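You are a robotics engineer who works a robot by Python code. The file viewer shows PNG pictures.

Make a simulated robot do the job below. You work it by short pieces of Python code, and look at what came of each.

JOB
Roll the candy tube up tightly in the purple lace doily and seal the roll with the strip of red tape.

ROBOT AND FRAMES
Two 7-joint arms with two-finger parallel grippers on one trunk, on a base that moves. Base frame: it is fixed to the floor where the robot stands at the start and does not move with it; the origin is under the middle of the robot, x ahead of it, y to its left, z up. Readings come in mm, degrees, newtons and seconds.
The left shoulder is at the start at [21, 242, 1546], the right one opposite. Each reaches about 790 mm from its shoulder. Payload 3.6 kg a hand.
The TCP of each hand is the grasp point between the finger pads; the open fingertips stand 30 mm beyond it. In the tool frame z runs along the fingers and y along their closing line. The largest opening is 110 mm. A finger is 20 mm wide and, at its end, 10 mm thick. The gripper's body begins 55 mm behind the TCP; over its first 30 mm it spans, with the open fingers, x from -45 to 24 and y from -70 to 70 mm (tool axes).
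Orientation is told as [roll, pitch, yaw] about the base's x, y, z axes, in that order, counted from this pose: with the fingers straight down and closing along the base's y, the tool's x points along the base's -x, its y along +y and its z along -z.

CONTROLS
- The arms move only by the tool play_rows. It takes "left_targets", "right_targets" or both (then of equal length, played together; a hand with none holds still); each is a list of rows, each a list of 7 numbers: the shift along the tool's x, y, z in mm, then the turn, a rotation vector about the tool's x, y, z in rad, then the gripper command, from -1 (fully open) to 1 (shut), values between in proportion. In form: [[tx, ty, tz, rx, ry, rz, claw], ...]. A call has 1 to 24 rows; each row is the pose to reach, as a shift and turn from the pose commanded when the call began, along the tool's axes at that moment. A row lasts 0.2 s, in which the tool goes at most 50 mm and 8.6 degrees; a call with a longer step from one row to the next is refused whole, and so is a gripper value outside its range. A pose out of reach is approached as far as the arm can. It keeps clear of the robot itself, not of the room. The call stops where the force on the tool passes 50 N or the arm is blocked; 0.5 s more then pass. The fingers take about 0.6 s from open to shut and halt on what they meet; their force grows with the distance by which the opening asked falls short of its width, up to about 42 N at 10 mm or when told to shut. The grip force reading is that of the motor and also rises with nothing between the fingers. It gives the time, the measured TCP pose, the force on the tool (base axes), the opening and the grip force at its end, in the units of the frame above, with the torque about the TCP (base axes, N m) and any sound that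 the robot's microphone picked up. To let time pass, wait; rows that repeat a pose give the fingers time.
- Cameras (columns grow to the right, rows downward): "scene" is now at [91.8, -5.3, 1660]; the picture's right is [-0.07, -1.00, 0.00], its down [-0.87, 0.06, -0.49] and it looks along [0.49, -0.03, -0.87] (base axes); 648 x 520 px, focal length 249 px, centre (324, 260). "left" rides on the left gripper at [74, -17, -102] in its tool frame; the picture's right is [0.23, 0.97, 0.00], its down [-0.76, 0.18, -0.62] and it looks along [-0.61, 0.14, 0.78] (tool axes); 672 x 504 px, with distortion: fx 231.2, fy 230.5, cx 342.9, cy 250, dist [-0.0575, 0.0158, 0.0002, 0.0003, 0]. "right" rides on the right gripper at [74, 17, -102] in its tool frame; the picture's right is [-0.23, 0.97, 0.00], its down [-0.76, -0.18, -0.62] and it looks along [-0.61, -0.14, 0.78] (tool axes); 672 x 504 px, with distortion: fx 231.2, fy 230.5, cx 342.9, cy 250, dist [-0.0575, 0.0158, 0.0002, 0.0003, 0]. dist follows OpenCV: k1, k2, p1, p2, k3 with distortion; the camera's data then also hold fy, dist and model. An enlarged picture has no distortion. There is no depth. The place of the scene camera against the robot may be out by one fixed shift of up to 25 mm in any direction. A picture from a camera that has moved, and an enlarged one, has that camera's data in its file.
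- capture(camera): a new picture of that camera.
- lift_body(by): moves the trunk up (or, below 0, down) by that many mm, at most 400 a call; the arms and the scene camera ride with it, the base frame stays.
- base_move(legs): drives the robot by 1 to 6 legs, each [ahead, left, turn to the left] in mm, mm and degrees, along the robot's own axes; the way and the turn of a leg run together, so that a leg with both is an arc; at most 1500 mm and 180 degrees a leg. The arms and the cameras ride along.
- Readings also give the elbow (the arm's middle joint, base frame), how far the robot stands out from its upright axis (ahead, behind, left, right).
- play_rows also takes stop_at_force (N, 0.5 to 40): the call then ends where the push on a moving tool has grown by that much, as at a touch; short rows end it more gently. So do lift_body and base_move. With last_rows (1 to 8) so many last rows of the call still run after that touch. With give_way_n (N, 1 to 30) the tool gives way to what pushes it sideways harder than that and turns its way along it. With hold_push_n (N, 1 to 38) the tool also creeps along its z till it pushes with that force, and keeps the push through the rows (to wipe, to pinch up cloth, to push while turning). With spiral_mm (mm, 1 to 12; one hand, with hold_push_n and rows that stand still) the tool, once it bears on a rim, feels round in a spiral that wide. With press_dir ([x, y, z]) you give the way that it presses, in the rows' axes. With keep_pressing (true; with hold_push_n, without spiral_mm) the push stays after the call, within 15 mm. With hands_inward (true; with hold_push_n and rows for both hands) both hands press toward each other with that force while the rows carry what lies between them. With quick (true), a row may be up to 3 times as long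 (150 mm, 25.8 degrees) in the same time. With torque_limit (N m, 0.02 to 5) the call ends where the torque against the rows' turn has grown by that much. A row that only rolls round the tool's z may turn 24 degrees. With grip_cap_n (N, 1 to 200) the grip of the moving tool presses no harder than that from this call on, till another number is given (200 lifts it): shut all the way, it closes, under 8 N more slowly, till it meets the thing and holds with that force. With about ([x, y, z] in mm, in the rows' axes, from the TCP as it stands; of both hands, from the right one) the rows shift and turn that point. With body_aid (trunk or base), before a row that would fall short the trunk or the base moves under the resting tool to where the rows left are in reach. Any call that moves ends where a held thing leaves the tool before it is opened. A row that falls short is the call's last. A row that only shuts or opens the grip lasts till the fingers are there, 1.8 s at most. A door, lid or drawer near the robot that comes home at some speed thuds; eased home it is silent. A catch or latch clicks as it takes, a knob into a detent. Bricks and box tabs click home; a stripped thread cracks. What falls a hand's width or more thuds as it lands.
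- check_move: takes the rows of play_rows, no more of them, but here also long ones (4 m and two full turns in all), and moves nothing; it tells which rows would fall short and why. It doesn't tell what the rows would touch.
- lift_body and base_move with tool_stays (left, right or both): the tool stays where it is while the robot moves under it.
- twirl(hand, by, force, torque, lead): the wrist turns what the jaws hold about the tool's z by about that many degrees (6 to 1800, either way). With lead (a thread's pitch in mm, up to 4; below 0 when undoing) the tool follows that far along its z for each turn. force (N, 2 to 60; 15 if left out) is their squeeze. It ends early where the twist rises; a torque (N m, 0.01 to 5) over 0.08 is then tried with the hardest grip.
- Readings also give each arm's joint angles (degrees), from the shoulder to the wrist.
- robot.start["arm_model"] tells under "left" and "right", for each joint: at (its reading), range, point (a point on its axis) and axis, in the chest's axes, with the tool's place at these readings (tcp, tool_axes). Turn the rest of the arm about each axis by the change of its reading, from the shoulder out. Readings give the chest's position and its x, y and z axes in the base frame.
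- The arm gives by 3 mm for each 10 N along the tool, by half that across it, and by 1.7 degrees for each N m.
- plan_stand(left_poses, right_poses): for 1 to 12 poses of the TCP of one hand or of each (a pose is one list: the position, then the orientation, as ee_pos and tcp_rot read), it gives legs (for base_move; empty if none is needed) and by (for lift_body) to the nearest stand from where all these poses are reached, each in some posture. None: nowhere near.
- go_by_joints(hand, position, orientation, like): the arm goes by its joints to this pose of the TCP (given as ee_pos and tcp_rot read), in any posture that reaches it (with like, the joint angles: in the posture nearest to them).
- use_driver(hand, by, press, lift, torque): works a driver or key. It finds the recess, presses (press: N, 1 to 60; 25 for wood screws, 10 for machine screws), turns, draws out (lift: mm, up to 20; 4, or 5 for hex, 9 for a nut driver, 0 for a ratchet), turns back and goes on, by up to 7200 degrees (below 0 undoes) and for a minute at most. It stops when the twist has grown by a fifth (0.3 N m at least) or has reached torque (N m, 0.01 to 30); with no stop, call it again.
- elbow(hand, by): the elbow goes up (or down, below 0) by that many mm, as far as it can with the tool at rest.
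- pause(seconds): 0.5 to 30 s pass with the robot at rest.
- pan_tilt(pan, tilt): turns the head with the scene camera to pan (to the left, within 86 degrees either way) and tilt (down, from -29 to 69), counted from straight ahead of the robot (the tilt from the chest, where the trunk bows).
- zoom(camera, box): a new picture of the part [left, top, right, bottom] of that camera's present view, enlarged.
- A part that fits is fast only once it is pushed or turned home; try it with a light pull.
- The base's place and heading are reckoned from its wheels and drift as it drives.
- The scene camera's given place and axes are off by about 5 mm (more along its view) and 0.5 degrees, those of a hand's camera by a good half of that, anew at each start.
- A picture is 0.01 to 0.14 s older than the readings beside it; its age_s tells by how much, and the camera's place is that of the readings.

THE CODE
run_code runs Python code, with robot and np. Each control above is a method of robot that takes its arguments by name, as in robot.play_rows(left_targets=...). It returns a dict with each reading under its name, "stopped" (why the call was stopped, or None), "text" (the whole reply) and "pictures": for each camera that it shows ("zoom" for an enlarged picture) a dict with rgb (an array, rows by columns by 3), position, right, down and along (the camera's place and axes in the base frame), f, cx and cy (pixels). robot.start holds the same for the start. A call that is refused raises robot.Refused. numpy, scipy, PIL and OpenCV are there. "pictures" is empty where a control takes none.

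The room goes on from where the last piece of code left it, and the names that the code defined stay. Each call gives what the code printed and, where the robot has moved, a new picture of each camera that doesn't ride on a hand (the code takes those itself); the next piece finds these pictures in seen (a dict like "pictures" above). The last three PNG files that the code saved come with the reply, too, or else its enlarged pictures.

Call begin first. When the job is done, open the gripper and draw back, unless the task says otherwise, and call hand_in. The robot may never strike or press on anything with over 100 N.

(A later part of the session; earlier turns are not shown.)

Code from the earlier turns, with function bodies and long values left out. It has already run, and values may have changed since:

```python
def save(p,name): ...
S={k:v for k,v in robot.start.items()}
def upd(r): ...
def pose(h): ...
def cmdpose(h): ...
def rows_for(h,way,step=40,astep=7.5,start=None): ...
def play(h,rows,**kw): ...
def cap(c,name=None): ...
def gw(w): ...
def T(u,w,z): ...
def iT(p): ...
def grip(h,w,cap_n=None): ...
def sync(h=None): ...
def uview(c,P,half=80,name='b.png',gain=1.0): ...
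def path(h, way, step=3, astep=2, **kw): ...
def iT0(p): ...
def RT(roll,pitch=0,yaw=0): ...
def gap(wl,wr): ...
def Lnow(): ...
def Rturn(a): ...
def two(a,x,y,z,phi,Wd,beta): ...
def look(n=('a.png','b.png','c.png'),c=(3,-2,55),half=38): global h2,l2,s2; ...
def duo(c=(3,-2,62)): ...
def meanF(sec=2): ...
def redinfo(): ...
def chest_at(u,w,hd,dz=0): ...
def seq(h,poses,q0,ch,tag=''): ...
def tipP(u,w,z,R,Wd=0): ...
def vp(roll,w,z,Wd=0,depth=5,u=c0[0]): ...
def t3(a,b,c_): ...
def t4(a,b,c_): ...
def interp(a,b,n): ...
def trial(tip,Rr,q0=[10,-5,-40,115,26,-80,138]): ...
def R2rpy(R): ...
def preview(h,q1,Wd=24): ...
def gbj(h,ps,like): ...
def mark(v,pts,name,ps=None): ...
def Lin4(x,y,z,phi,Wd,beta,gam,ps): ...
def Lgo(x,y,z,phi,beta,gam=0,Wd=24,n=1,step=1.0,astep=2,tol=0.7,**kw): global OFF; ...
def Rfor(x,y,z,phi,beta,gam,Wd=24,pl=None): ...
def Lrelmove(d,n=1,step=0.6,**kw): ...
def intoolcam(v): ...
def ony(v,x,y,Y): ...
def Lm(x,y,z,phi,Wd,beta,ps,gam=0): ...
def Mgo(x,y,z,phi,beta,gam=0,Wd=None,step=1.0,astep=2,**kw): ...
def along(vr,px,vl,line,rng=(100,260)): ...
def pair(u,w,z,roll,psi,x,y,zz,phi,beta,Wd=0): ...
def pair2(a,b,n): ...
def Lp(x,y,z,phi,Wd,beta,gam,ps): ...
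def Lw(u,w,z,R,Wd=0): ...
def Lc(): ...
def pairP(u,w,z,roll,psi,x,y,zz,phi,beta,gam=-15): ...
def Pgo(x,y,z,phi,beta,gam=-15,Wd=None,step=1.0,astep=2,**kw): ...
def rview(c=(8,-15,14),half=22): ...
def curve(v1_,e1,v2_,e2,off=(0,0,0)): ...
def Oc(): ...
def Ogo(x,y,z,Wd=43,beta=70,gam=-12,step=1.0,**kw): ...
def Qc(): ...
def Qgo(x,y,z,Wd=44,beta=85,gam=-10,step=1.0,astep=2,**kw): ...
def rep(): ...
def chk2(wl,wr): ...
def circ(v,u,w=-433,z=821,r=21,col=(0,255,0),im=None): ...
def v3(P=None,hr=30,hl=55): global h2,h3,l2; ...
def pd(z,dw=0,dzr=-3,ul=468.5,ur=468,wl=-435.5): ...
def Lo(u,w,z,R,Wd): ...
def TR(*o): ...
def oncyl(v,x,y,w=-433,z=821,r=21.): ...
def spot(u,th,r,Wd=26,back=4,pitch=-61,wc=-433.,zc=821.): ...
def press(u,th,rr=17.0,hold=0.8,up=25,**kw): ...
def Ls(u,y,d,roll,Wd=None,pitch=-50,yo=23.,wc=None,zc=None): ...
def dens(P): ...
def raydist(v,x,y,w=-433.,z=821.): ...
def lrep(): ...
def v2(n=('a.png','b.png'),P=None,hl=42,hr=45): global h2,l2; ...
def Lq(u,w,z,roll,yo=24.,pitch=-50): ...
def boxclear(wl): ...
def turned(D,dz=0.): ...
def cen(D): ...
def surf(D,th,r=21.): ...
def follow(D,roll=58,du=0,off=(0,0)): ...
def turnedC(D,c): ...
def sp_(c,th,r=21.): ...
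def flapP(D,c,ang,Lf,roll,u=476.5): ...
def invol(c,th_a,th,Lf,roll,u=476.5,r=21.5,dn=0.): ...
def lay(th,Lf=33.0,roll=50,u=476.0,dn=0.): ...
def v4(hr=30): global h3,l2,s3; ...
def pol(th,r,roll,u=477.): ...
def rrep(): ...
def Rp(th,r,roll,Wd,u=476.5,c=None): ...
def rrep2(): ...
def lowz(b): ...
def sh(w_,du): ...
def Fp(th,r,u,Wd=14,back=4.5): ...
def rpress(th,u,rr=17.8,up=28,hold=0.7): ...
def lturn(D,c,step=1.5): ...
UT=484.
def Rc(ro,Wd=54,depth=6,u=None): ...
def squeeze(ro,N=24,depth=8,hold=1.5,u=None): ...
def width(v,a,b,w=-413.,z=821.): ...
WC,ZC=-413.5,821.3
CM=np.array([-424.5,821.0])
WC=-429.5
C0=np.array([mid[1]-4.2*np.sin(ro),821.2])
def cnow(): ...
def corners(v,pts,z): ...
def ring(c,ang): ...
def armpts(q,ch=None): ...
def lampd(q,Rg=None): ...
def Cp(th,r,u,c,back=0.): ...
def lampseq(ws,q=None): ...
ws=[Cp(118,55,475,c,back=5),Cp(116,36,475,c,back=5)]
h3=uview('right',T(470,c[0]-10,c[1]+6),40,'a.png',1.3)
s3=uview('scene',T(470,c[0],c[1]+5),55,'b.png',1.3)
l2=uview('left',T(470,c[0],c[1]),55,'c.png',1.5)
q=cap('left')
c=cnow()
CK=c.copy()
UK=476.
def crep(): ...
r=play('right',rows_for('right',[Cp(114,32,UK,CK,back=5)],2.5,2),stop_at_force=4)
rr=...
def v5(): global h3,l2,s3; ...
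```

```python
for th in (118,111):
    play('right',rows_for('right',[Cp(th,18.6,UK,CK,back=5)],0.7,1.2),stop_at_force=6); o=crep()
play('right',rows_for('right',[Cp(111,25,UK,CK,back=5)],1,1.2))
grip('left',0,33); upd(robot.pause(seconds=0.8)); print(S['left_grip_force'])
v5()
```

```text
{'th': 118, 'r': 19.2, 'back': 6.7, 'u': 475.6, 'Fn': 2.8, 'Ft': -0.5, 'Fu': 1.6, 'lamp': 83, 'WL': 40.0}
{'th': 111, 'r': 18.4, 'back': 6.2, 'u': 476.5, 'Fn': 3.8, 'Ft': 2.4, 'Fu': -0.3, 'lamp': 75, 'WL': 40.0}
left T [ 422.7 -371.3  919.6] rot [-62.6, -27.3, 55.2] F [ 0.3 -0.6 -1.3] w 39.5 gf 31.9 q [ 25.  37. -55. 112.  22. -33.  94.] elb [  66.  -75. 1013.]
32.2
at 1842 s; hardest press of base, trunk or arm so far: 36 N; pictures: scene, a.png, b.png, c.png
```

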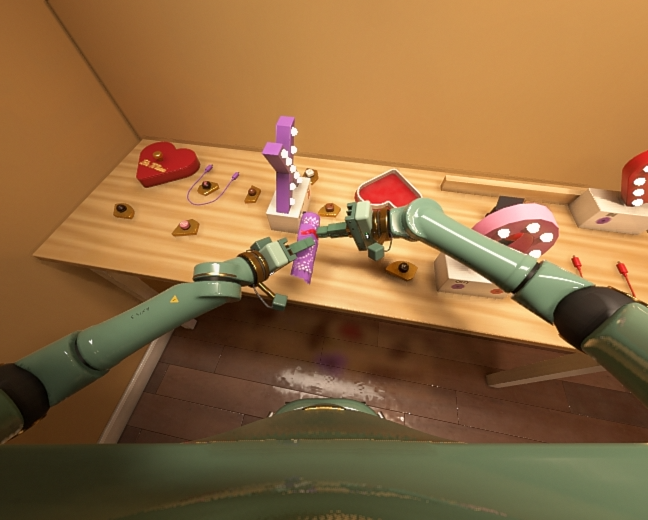

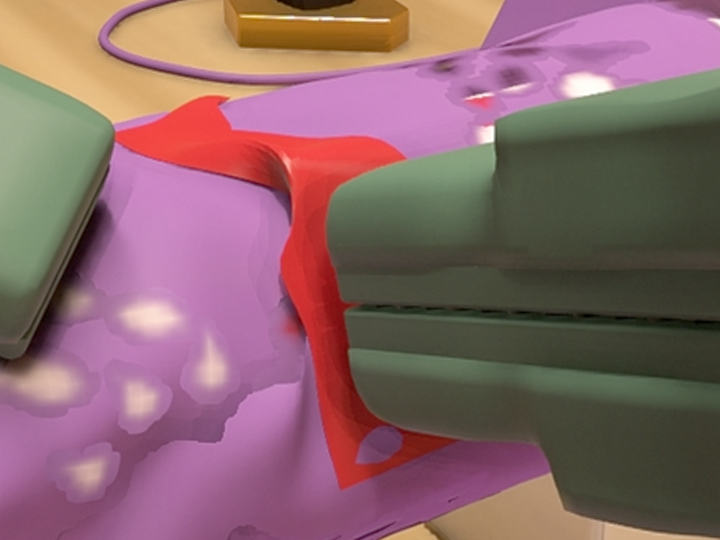

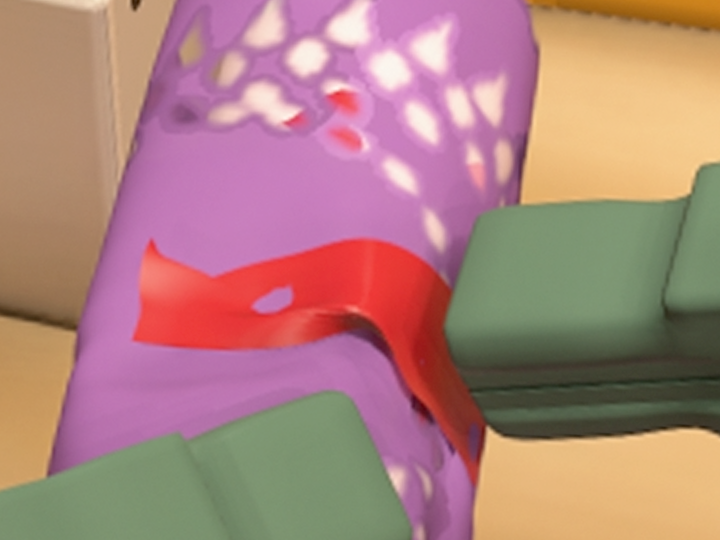

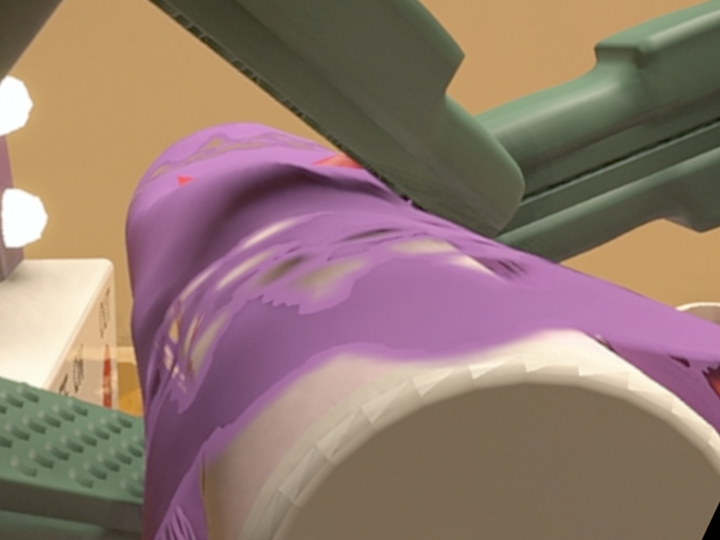

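```python
rr=21.
while True:
    play('right',rows_for('right',[Cp(112,rr,UK,CK,back=5)],1,2)); o=crep()
    if o['Fn']>1.8 or rr<14: break
    rr-=1.2
print(rr)
c=cnow(); uview('right',T(470,c[0]-14,c[1]+8),32,'a.png',1.4)
for th in (118,124):
    play('right',rows_for('right',[Cp(th,rr,UK,CK,back=5)],0.7,1.2),stop_at_force=6); o=crep()
c=cnow(); uview('right',T(470,c[0]-14,c[1]+8),32,'b.png',1.4); l2=uview('left',T(472,c[0]-4,c[1]+4),50,'c.png',1.5)
```

```text
{'th': 112, 'r': 21.0, 'back': 4.7, 'u': 474.8, 'Fn': 0.2, 'Ft': 0.1, 'Fu': 0.2, 'lamp': 74, 'WL': 39.5}
{'th': 112, 'r': 18.5, 'back': 5.2, 'u': 477.1, 'Fn': 0.9, 'Ft': -0.2, 'Fu': -0.1, 'lamp': 75, 'WL': 39.5}
{'th': 112, 'r': 18.7, 'back': 4.9, 'u': 476.4, 'Fn': 2.0, 'Ft': -0.4, 'Fu': 0.0, 'lamp': 76, 'WL': 39.5}
18.6
{'th': 118, 'r': 18.6, 'back': 3.3, 'u': 473.8, 'Fn': 3.4, 'Ft': -1.4, 'Fu': -0.2, 'lamp': 82, 'WL': 39.5}
{'th': 124, 'r': 19.6, 'back': 2.6, 'u': 475.3, 'Fn': 3.8, 'Ft': -2.8, 'Fu': 0.5, 'lamp': 91, 'WL': 39.5}
at 1851 s; hardest press of base, trunk or arm so far: 36 N; pictures: scene, a.png, b.png, c.png
```

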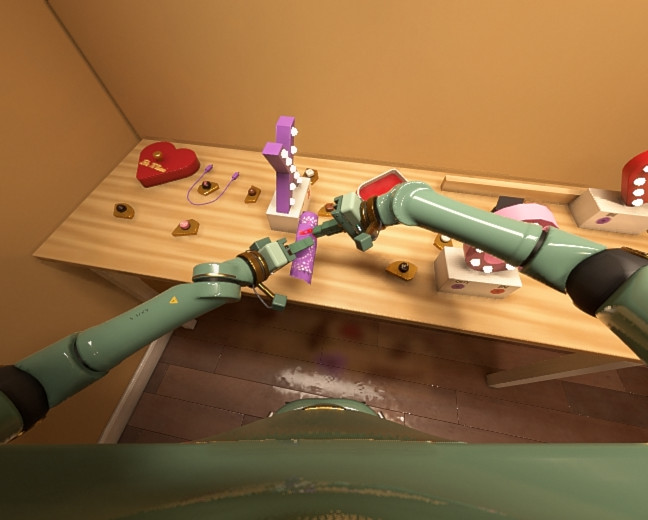

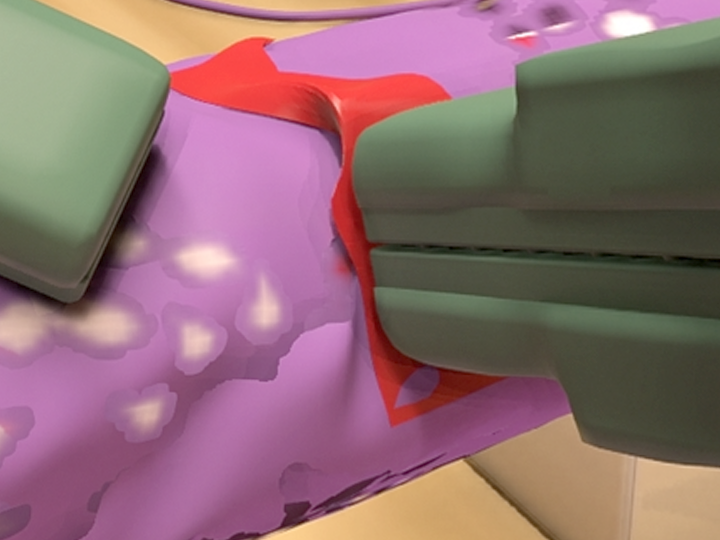

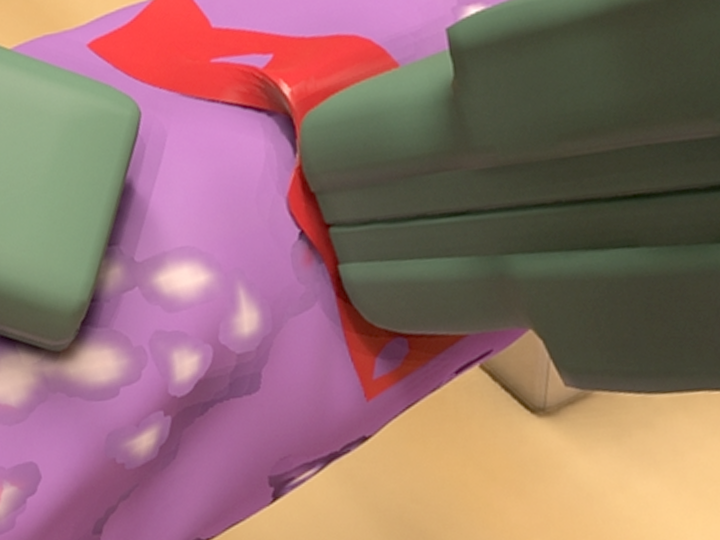

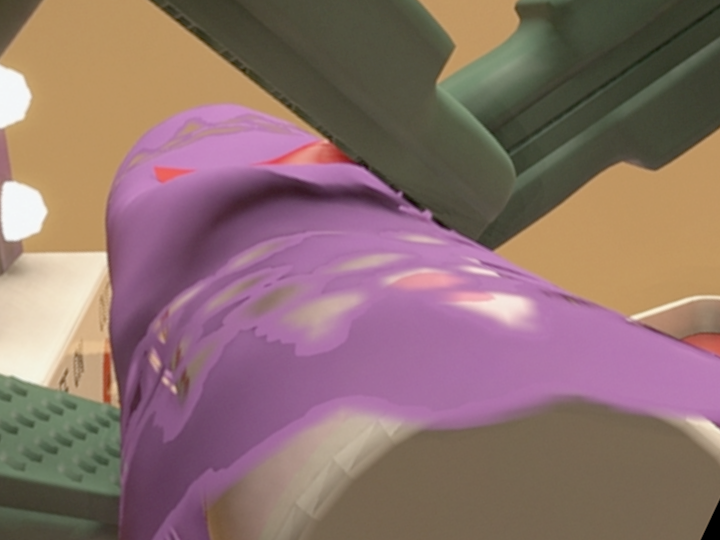

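```python
import inspect
print(CK,UK,CM,UT,WC,ZC,C0)
print(pose('left'),pose('right'))
```

```text
[-388.4789206  906.2569273] 476.0 [-424.5  821. ] 484.0 -429.5 821.3 [-428.56716457  821.2       ]
(array([ 494.9, -265.7,  920.1]), array([[-0.5003071 , -0.14992904,  0.85276849],
       [-0.73342278,  0.59685557, -0.32535283],
       [-0.46019978, -0.78821616, -0.40857245]])) (array([ 559.2, -309.4,  936.7]), array([[-0.97396262, -0.13225834, -0.18413189],
       [-0.2266482 ,  0.54928509,  0.80431119],
       [-0.00523596,  0.82510219, -0.56495926]]))
at 1851 s; hardest press of base, trunk or arm so far: 36 N; pictures: none, as the robot has not moved
```

```python
crep()
ws=[Cp(th,18.6,UK,CK,5) for th in (120,116,112)]
print(lampseq(ws))
for w_ in ws:
    path('right',[w_],step=1.0,astep=1.5,stop_at_force=6); o=crep()
    if o['Ft']>0.3: break
v5()
```

```text
{'th': 124, 'r': 19.7, 'back': 2.5, 'u': 475.3, 'Fn': 3.9, 'Ft': -2.8, 'Fu': 0.9, 'lamp': 91, 'WL': 39.5}
[(85, 0), (80, 0), (76, 0)]
right T [ 475.  -428.8  934. ] rot [59.4, 0.0, 13.3] F [-0.7 -2.8 -0.3] w 0.2 gf 0.0 q [ 55.  30. -71.  86. 111. -43.  48.] elb [ 319. -830. 1077.]
{'th': 120, 'r': 19.6, 'back': 5.4, 'u': 474.9, 'Fn': 2.6, 'Ft': -1.4, 'Fu': -0.2, 'lamp': 85, 'WL': 39.5}
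right T [ 474.7 -428.8  932.6] rot [63.5, -0.1, 13.0] F [-0.8 -3.2  1.7] w 0.2 gf 0.1 q [ 51.  30. -67.  84. 115. -42.  40.] elb [ 305. -829. 1063.]
{'th': 117, 'r': 18.9, 'back': 7.1, 'u': 474.8, 'Fn': 3.1, 'Ft': -0.4, 'Fu': 0.0, 'lamp': 81, 'WL': 39.5}
right T [ 475.6 -429.8  929.6] rot [67.6, -0.2, 13.4] F [-0.9 -3.7  2.4] w 0.2 gf 0.2 q [ 47.  29. -62.  82. 121. -44.  32.] elb [ 295. -830. 1050.]
{'th': 112, 'r': 17.9, 'back': 7.9, 'u': 475.5, 'Fn': 3.1, 'Ft': 0.8, 'Fu': -0.5, 'lamp': 77, 'WL': 39.5}
at 1857 s; hardest press of base, trunk or arm so far: 36 N; pictures: scene, a.png, b.png, c.png
```

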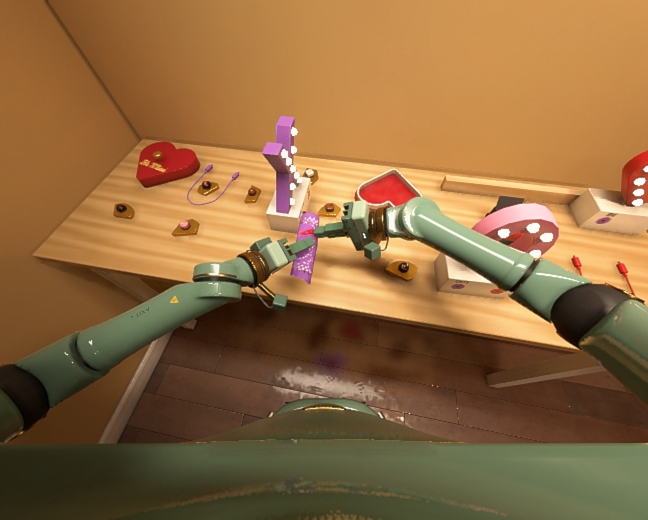

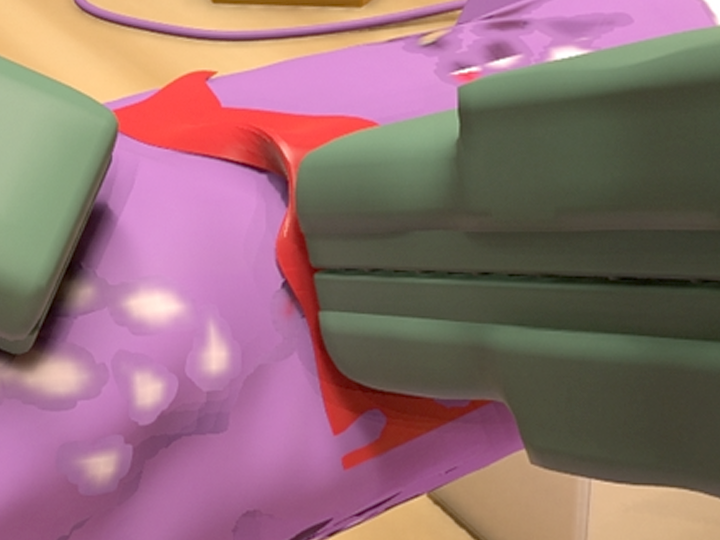

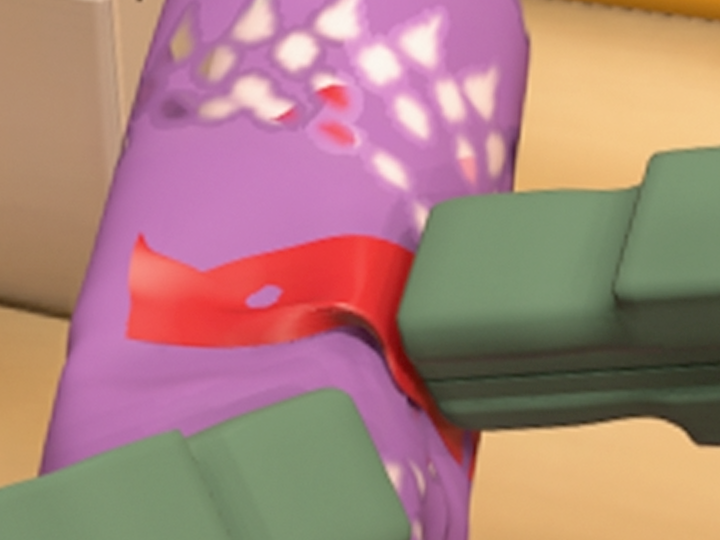

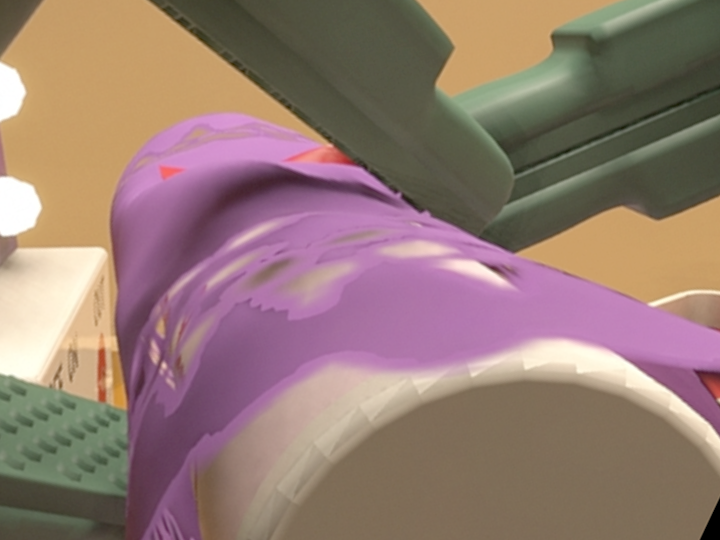

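```python
ws=[Cp(113,r,UK,CK,5) for r in (22,26,34)]
print(lampseq(ws))
path('right',ws[:2],step=1.0,astep=1.5,stop_at_force=5); crep()
path('right',ws[2:],step=1.5,astep=1.5,stop_at_force=5); crep()
v5()
```

```text
[(75, 0), (73, 0), (70, 0)]
right T [ 475.2 -436.2  931.9] rot [67.0, -0.1, 13.4] F [ 0.7 -1.2 -0.5] w 0.2 gf 0.0 q [ 47.  30. -63.  84. 120. -44.  34.] elb [ 294. -836. 1052.]
{'th': 113, 'r': 24.1, 'back': 4.4, 'u': 475.1, 'Fn': -0.2, 'Ft': -0.7, 'Fu': 0.2, 'lamp': 75, 'WL': 39.5}
right T [ 474.3 -444.5  935. ] rot [66.9, -0.1, 13.3] F [-0.6 -0.8  0. ] w 0.2 gf 0.1 q [ 47.  31. -63.  85. 120. -44.  34.] elb [ 294. -842. 1055.]
{'th': 113, 'r': 33.0, 'back': 4.1, 'u': 474.3, 'Fn': -0.1, 'Ft': -0.3, 'Fu': 0.1, 'lamp': 72, 'WL': 39.5}
at 1861 s; hardest press of base, trunk or arm so far: 36 N; pictures: scene, a.png, b.png, c.png
```

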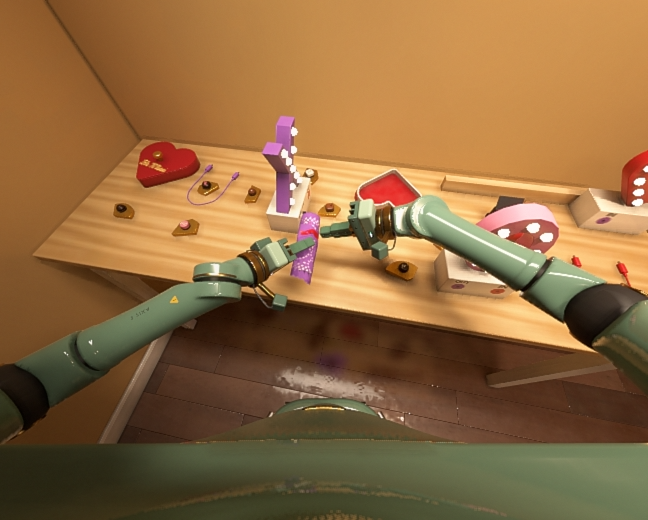

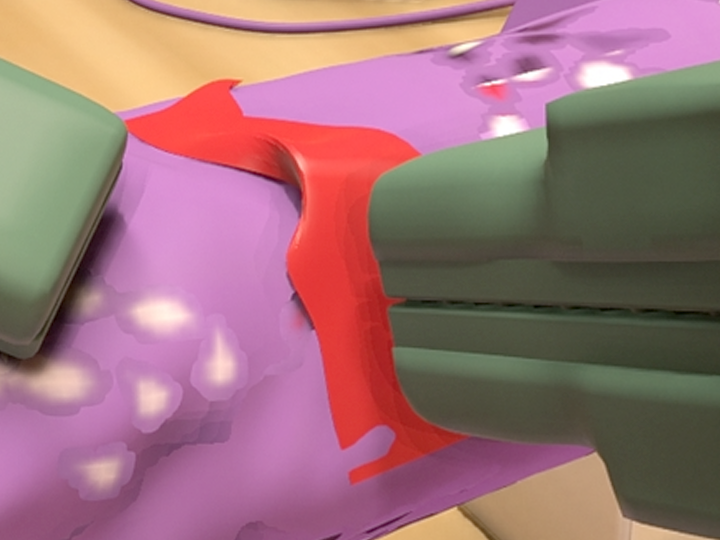

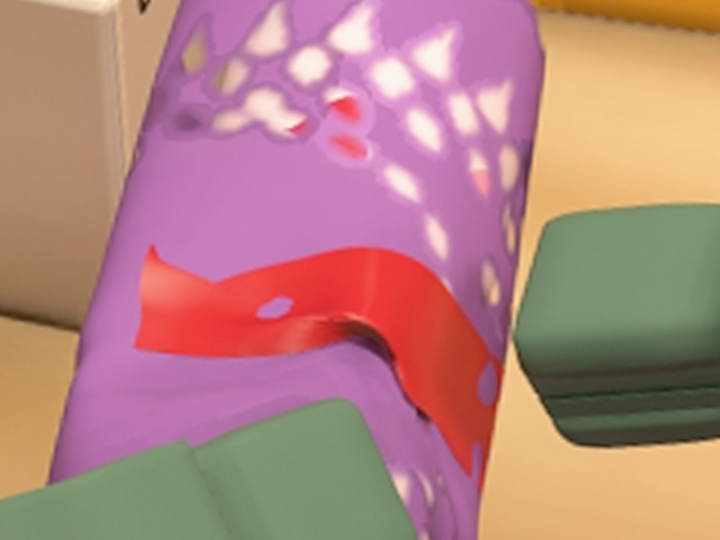

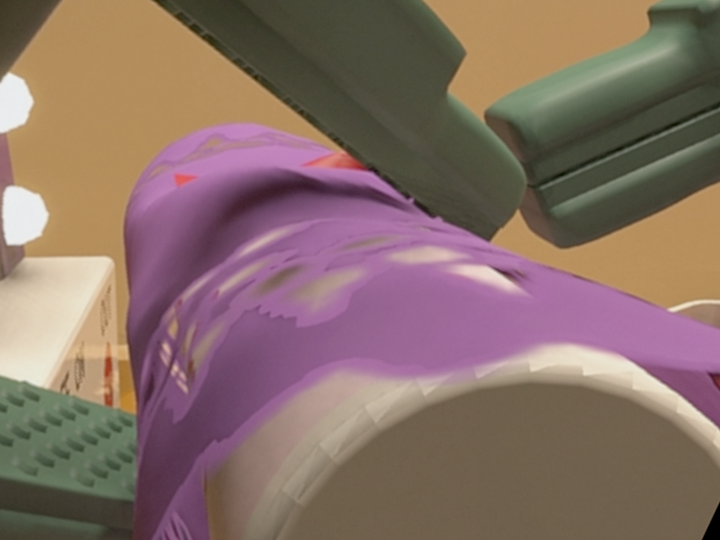

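```python
ws=[tipP(478,-455,950,RT(45,0,0)),tipP(478,-462,950,RT(30,0,0))]
print(lampseq(ws))
path('right',ws,step=4,astep=3,stop_at_force=6)
print(lampd(S['right_joint angles']))
ws=[sh(turnedC(20,(-400,885)),-8),sh(turnedC(0,(-422,850)),0)]
for w_ in ws: print(iT(w_[0]).round(1))
path('left',ws,step=3,astep=2,stop_at_force=6)
print(cnow())
c=cnow()
s3=uview('scene',T(450,c[0],c[1]),120,'b.png',1.2); l2=uview('left',T(452,c[0],c[1]),110,'c.png',1.4); h3=uview('right',T(452,c[0],c[1]),110,'a.png',1.4)
```

```text
[(105, 0), (134, 0)]
right T [ 476.8 -475.1  975.4] rot [29.9, -0.1, 12.9] F [1.6 0.6 1.3] w 0.2 gf 0.1 q [ 78.  33. -86.  95. 103. -67.  88.] elb [ 362. -834. 1170.]
142
[ 421.3 -385.   901.3]
[ 429.3 -413.5  870.5]
left T [ 432.2 -413.   870.4] rot [-31.5, -44.5, 36.7] F [-0.4  0.6 -0.6] w 39.4 gf 32.3 q [ 28.  22. -62. 105.  13. -63.  90.] elb [ 102. -145.  982.]
[-421.45367606  849.8869623 ]
at 1871 s; hardest press of base, trunk or arm so far: 36 N; pictures: scene, b.png, c.png, a.png
```

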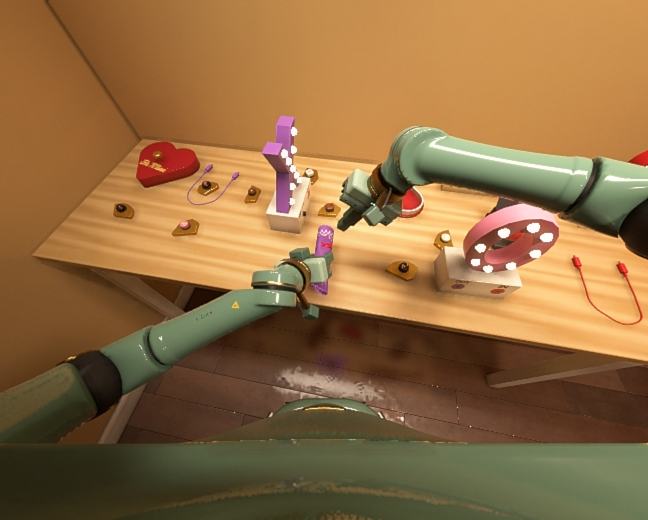

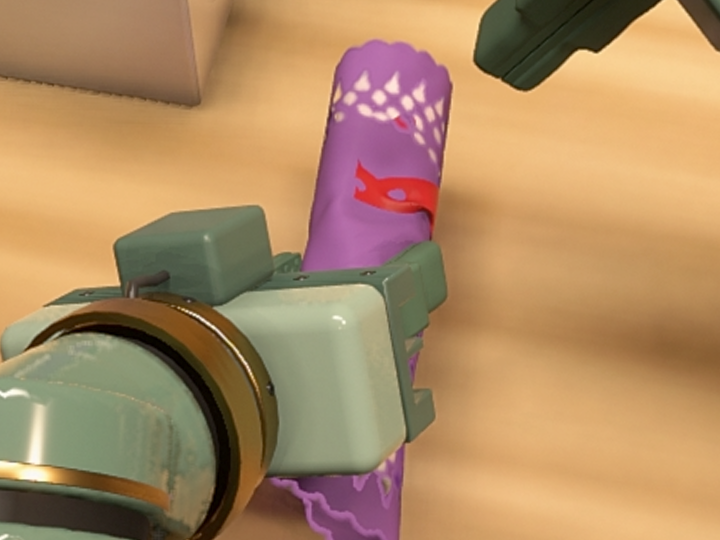

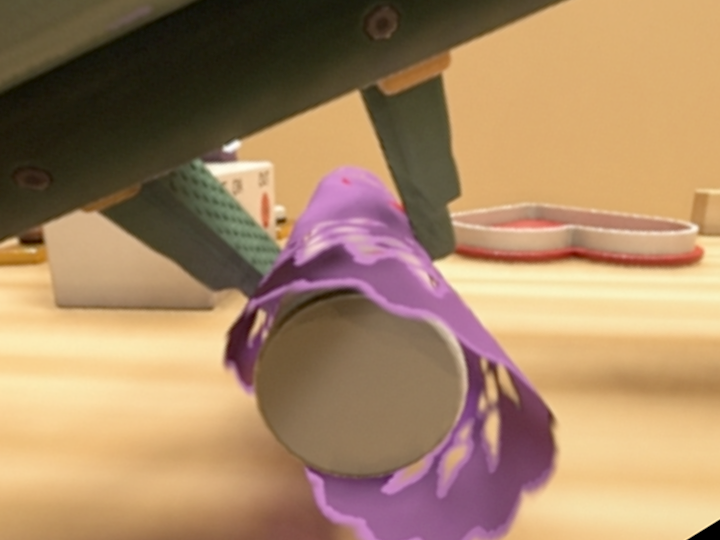

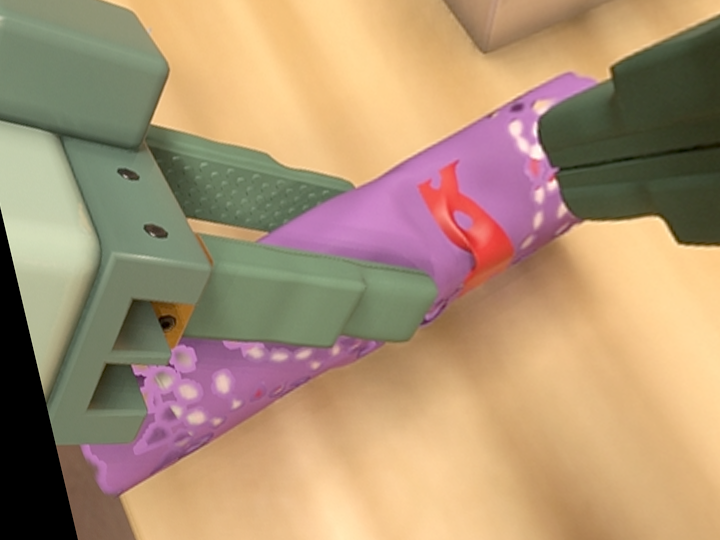

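```python
r=path('left',[sh(turnedC(0,(-430,832)),6)],step=1.5,astep=2,stop_at_force=2.5); print(r['stopped'],cnow())
upd(robot.pause(seconds=0.6)); print(iT(S['left_mean force']).round(1))
c=cnow()
s3=uview('scene',T(450,c[0],c[1]),120,'b.png',1.2); l2=uview('left',T(452,c[0],c[1]),110,'c.png',1.4); h3=uview('right',T(452,c[0],c[1]),110,'a.png',1.4)
```

```text
off by 4.8
left T [ 439.3 -423.8  853.6] rot [-31.6, -44.4, 36.7] F [ 0.4 -0.3 -0.3] w 39.4 gf 31.8 q [ 28.  20. -62. 100.  10. -60.  90.] elb [ 104. -160.  978.]
None [-432.30319302  833.07989003]
[-0.4  0.2 -1.4]
at 1875 s; hardest press of base, trunk or arm so far: 36 N; pictures: scene, b.png, c.png, a.png
```

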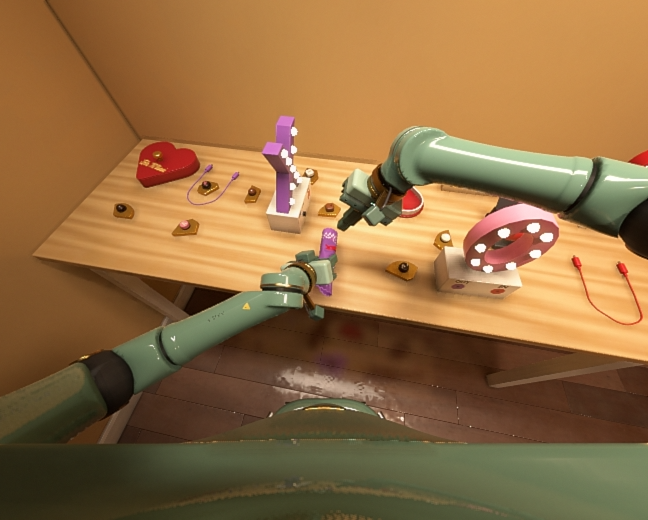

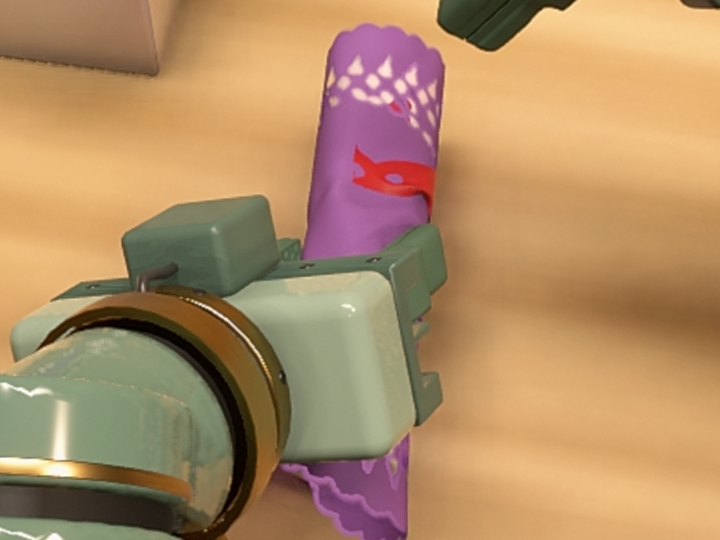

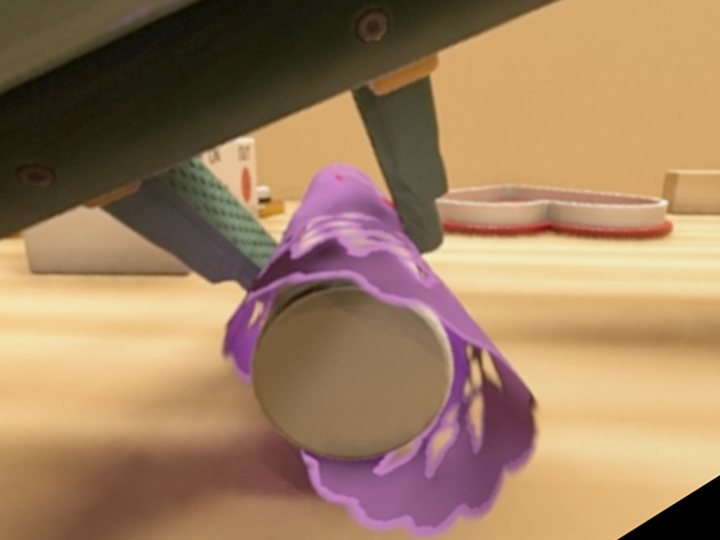

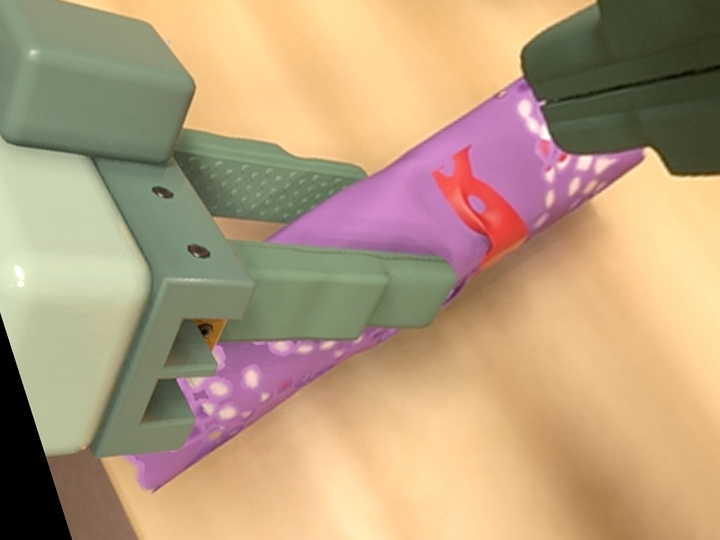

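```python
sync('left')
r=path('left',[sh(turnedC(0,(-431,825)),7)],step=1.0,astep=2,stop_at_force=2.5); print(r['stopped'],cnow())
upd(robot.pause(seconds=0.6)); print(iT(S['left_mean force']).round(1))
if iT(S['left_mean force'])[2]<1.0:
    r=path('left',[sh(turnedC(0,(-431,821.5)),7)],step=0.7,astep=2,stop_at_force=2.5); print(r['stopped'],cnow())
    upd(robot.pause(seconds=0.6)); print(iT(S['left_mean force']).round(1))
c=cnow()
s3=uview('scene',T(450,c[0],c[1]),120,'b.png',1.2); l2=uview('left',T(452,c[0],c[1]),110,'c.png',1.4); h3=uview('right',T(452,c[0],c[1]),110,'a.png',1.4)
```

```text
left T [ 434.7 -419.8  843.4] rot [-31.7, -44.4, 36.7] F [ 0.   0.6 -0.6] w 39.4 gf 31.9 q [ 27.  20. -62.  99.   8. -58.  90.] elb [  99. -159.  976.]
None [-428.40888148  822.9       ]
[-0.   0.2 -1.3]
left T [ 434.7 -421.8  841. ] rot [-31.8, -44.5, 36.7] F [-0.5  0.   1.3] w 39.4 gf 31.7 q [ 26.  20. -62.  99.   8. -58.  90.] elb [ 101. -161.  979.]
None [-430.38444439  820.54718895]
[-0.3 -0.3  0.9]
at 1879 s; hardest press of base, trunk or arm so far: 36 N; pictures: scene, b.png, c.png, a.png
```

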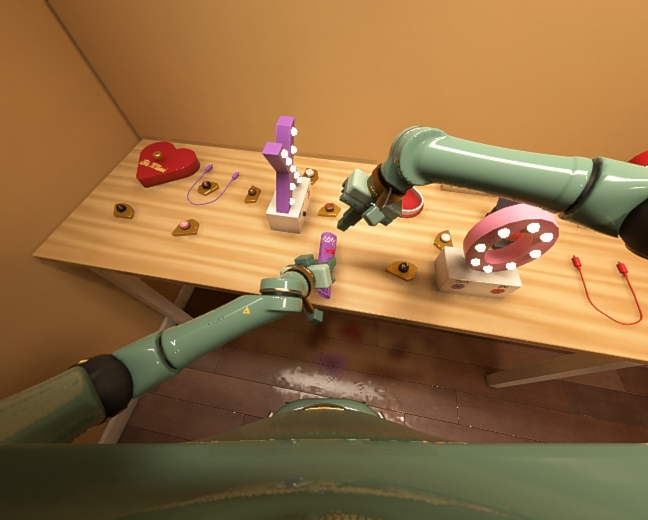

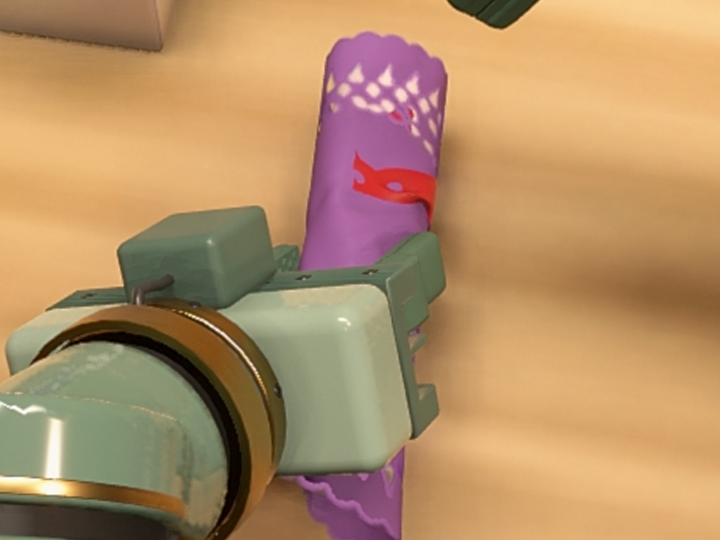

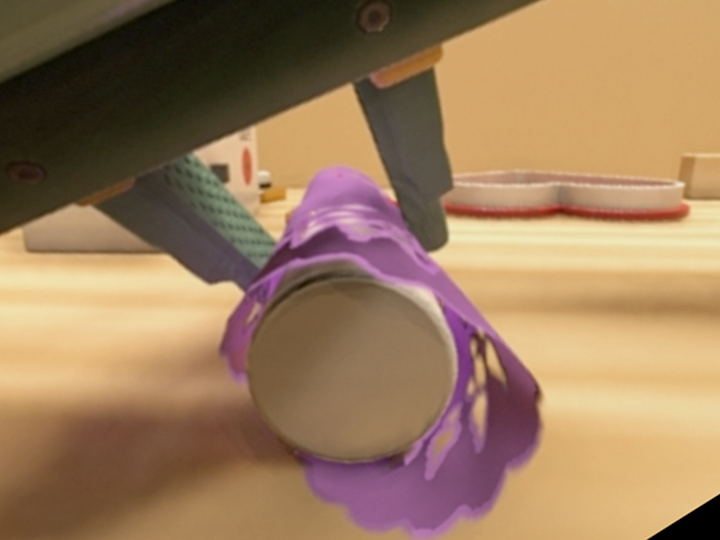

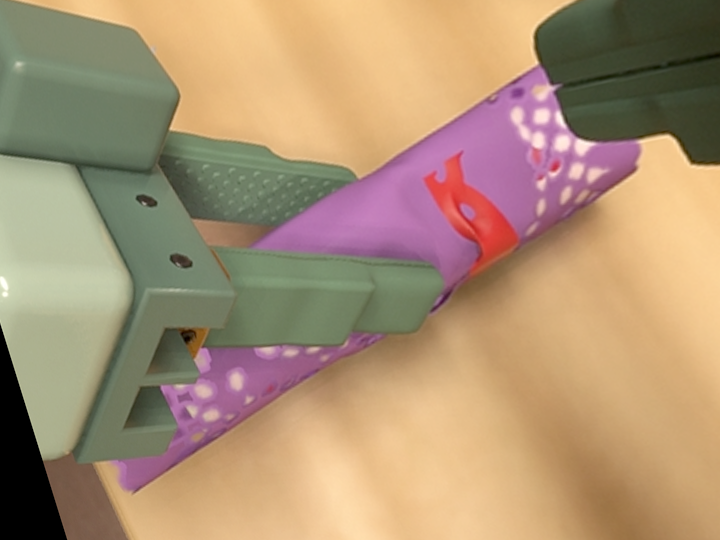

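```python
c=cnow(); print(c)
s3=uview('scene',T(485,c[0]-3,c[1]+12),42,'b.png',1.2); h3=uview('right',T(485,c[0]-8,c[1]+12),40,'a.png',1.4)
```

```text
[-430.3482981   820.54718895]
at 1879 s; hardest press of base, trunk or arm so far: 36 N; pictures: b.png, a.png
```

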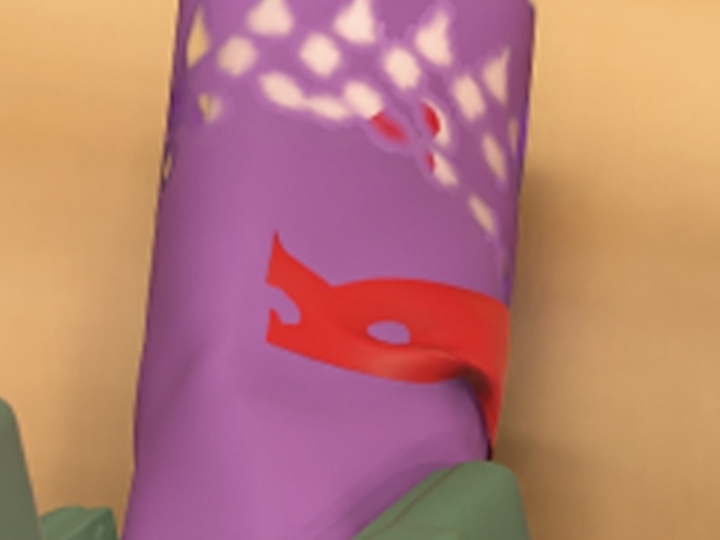

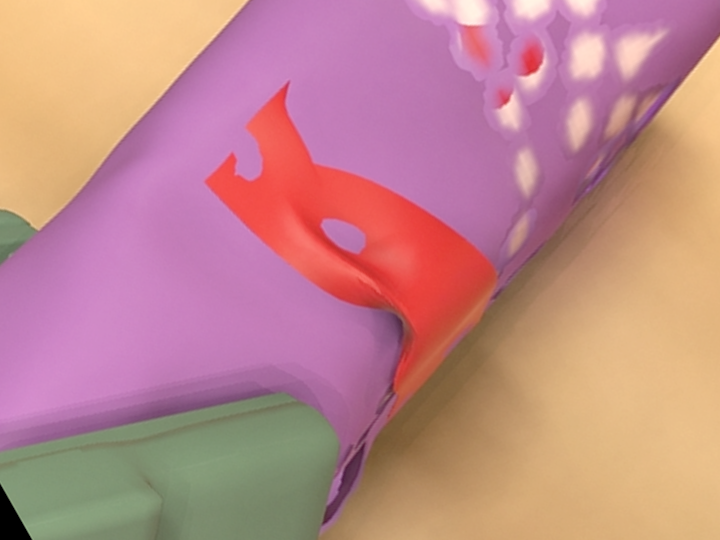

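```python
for nm,v,pts in [('h',h3,[(207,182),(289,85),(342,236),(380,300),(495,275),(395,395),(335,440),(290,395)]),('s',s3,[(268,340),(276,235),(388,332),(455,375),(508,305),(490,462)])]:
    print(nm,[oncyl(v,*p,w=c[0],z=821,r=22.) for p in pts])
lrep()
```

```text
h [(478.7, 204), (493.9, 209), (483.5, 162), (481.9, 141), (495.0, 119), (477.4, 114), (468.6, 119), (467.4, 141)]
s [(467.3, 193), (482.0, 197), (470.9, 158), (469.8, 133), (484.9, 111), (464.1, 107)]
pad corner [ 451.  -450.2  823.2] yd [-19.9, 6.0] other [19.5, 6.0] roll -22.1 W 39.4 31.9 FL [ 0.  -0.1  1.3] FR [0.4 0.1 0.1]
at 1880 s; hardest press of base, trunk or arm so far: 36 N; pictures: scene
```

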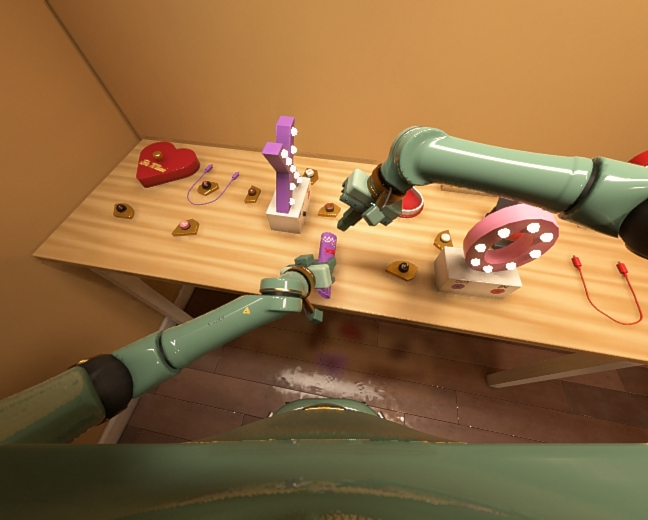

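```python
CM=np.array([-429.5,821.0]); UT=487.
wl=(*cmdpose('left'),gw(39.4))
for th in (195,175,155,140):
    ws=[Cp(th,r,UT,CM,-4) for r in (32,18)]
    print(th,[gap(wl,w_) for w_ in ws],lampseq(ws),iT(ws[1][0]).round(1))
```

```text
195 [14.0, 3.6] [(239, 0), (238, 0)] [ 487.  -420.9  868.4]
175 [11.3, 2.9] [(165, 0), (163, 0)] [ 487.  -437.7  868.5]
155 [11.3, 11.3] [(112, 0), (111, 0)] [ 487.  -453.4  862.8]
140 [11.4, 11.3] [(77, 0), (79, 0)] [ 487.  -463.4  855.2]
at 1880 s; hardest press of base, trunk or arm so far: 36 N; pictures: none, as the robot has not moved
```

```python
UT=488.5
def cpress(th,N=8,rr=16.5,back=-4,up=30,hold=0.8,u=None):
    u=UT if u is None else u
    play('right',rows_for('right',[Cp(th,up,u,CM,back)],2.5,2.5),stop_at_force=6)
    r=play('right',rows_for('right',[Cp(th,rr,u,CM,back)],0.8,2),stop_at_force=N)
    if r['stopped']: sync('right')
    upd(robot.pause(seconds=hold)); F=iT(S['right_mean force']); p,R=pose('right'); n=iT(-R[:,2]); t=iT(p+30*R[:,2])
    print((th,u),'stop' if r['stopped'] else 'end','r',round(float((t[1:]-CM)@n[1:]),1),'Fn',(F@n).round(1),'FR',F.round(1),'FL',iT(S['left_mean force']).round(1),'lamp',lampd(S['right_joint angles']))
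def cup(th,up=30,back=-4,u=None):
    play('right',rows_for('right',[Cp(th,up,UT if u is None else u,CM,back)],1.5,3))
path('right',[Cp(170,70,UT,CM,-4),Cp(172,40,UT,CM,-4)],step=4,astep=3,stop_at_force=5)
cpress(172)
h3=uview('right',T(485,c[0]-8,c[1]+12),40,'a.png',1.4)
cup(172)
s3=uview('scene',T(485,c[0]-3,c[1]+12),42,'b.png',1.2); h4=uview('right',T(485,c[0]-8,c[1]+12),40,'c.png',1.4)
```

```text
right T [ 487.7 -441.7  890.4] rot [8.0, -0.2, 13.1] F [ 0.5 -0.5  0.5] w 0.2 gf 0.0 q [ 78.  12. -97.  72. 102. -80.  94.] elb [ 372. -726. 1160.]
STOP stopped in row 17 (right hand): the force on the tool changed by as much as was asked; the commanded pose now lies on the row's line, as far along as the tool got
(172, 488.5) stop r 19.5 Fn 2.6 FR [-0.5 -0.5  2.6] FL [ 0.2 -0.2  1. ] lamp 155
at 1893 s; hardest press of base, trunk or arm so far: 36 N; pictures: scene, a.png, b.png, c.png
```

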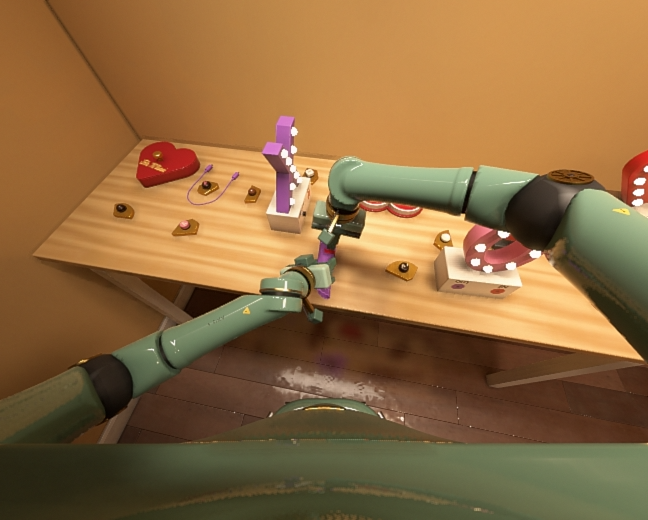

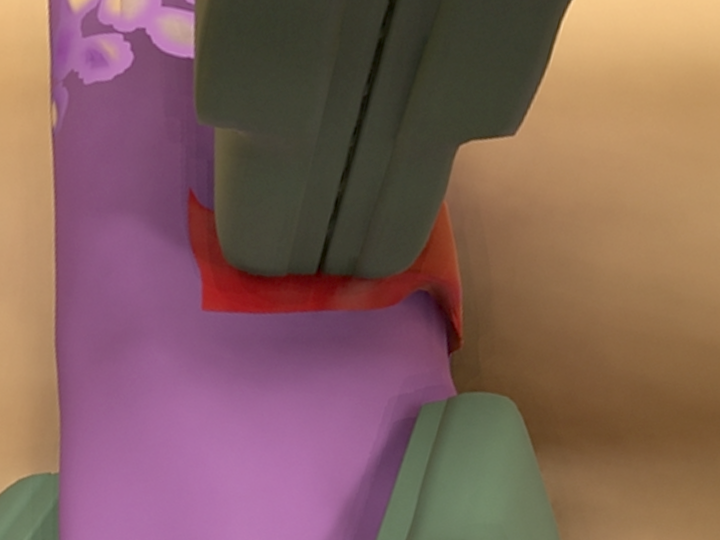

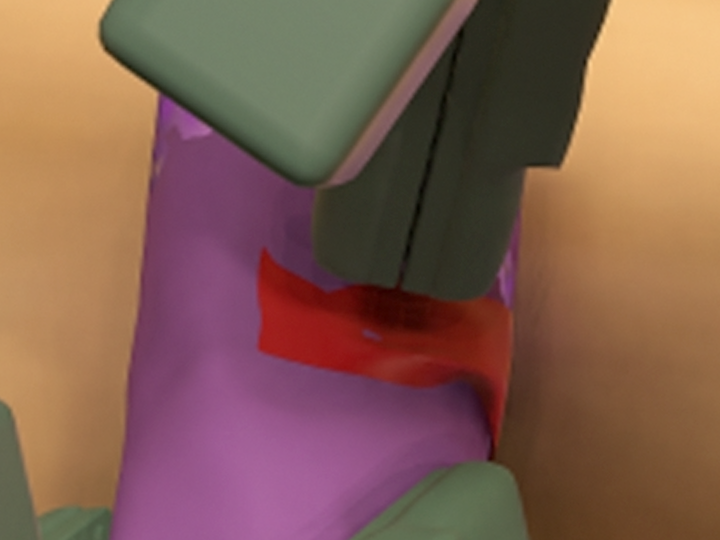

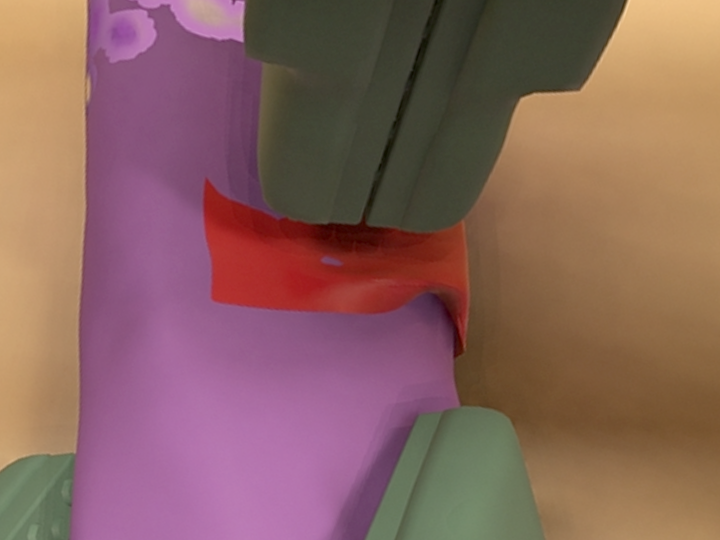

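```python
def hpress(th,N=10,back=-4,u=None,n=8,r0=22):
    u=UT if u is None else u
    play('right',rows_for('right',[Cp(th,30,u,CM,back)],2.5,2.5),stop_at_force=6)
    r=play('right',rows_for('right',[Cp(th,r0,u,CM,back)],1.2,2),stop_at_force=5)
    if r['stopped']: sync('right')
    upd(robot.play_rows(right_targets=[[0,0,0,0,0,0,1.0]]*n,hold_push_n=N)); sync('right')
    upd(robot.pause(seconds=0.5)); F=iT(S['right_mean force']); p,R=pose('right'); nn=iT(-R[:,2]); t=iT(p+30*R[:,2])
    print((th,u),'r',round(float((t[1:]-CM)@nn[1:]),1),'Fn',(F@nn).round(1),'FR',F.round(1),'FL',iT(S['left_mean force']).round(1),'lamp',lampd(S['right_joint angles']))
    cup(th,back=back,u=u)
hpress(192); hpress(172); hpress(157,N=8)
s3=uview('scene',T(485,c[0]-3,c[1]+12),42,'b.png',1.2); h4=uview('right',T(485,c[0]-8,c[1]+12),40,'c.png',1.4)
```

```text
(192, 488.5) r 18.9 Fn 11.1 FR [ 0.3  0.8 11.2] FL [ 1.1 -0.9  0.5] lamp 225
off by 4.5
(172, 488.5) r 20.2 Fn 8.4 FR [-1.9 -2.4  8.2] FL [1.7 0.8 0.6] lamp 151
off by 4.1
STOP stopped in row 7 (right hand): the force on the tool changed by as much as was asked; the commanded pose now lies on the row's line, as far along as the tool got
(157, 488.5) r 20.1 Fn 7.3 FR [ 1.4 -2.5  6.9] FL [0.1 1.  1.1] lamp 115
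at 1917 s; hardest press of base, trunk or arm so far: 36 N; pictures: scene, b.png, c.png
```

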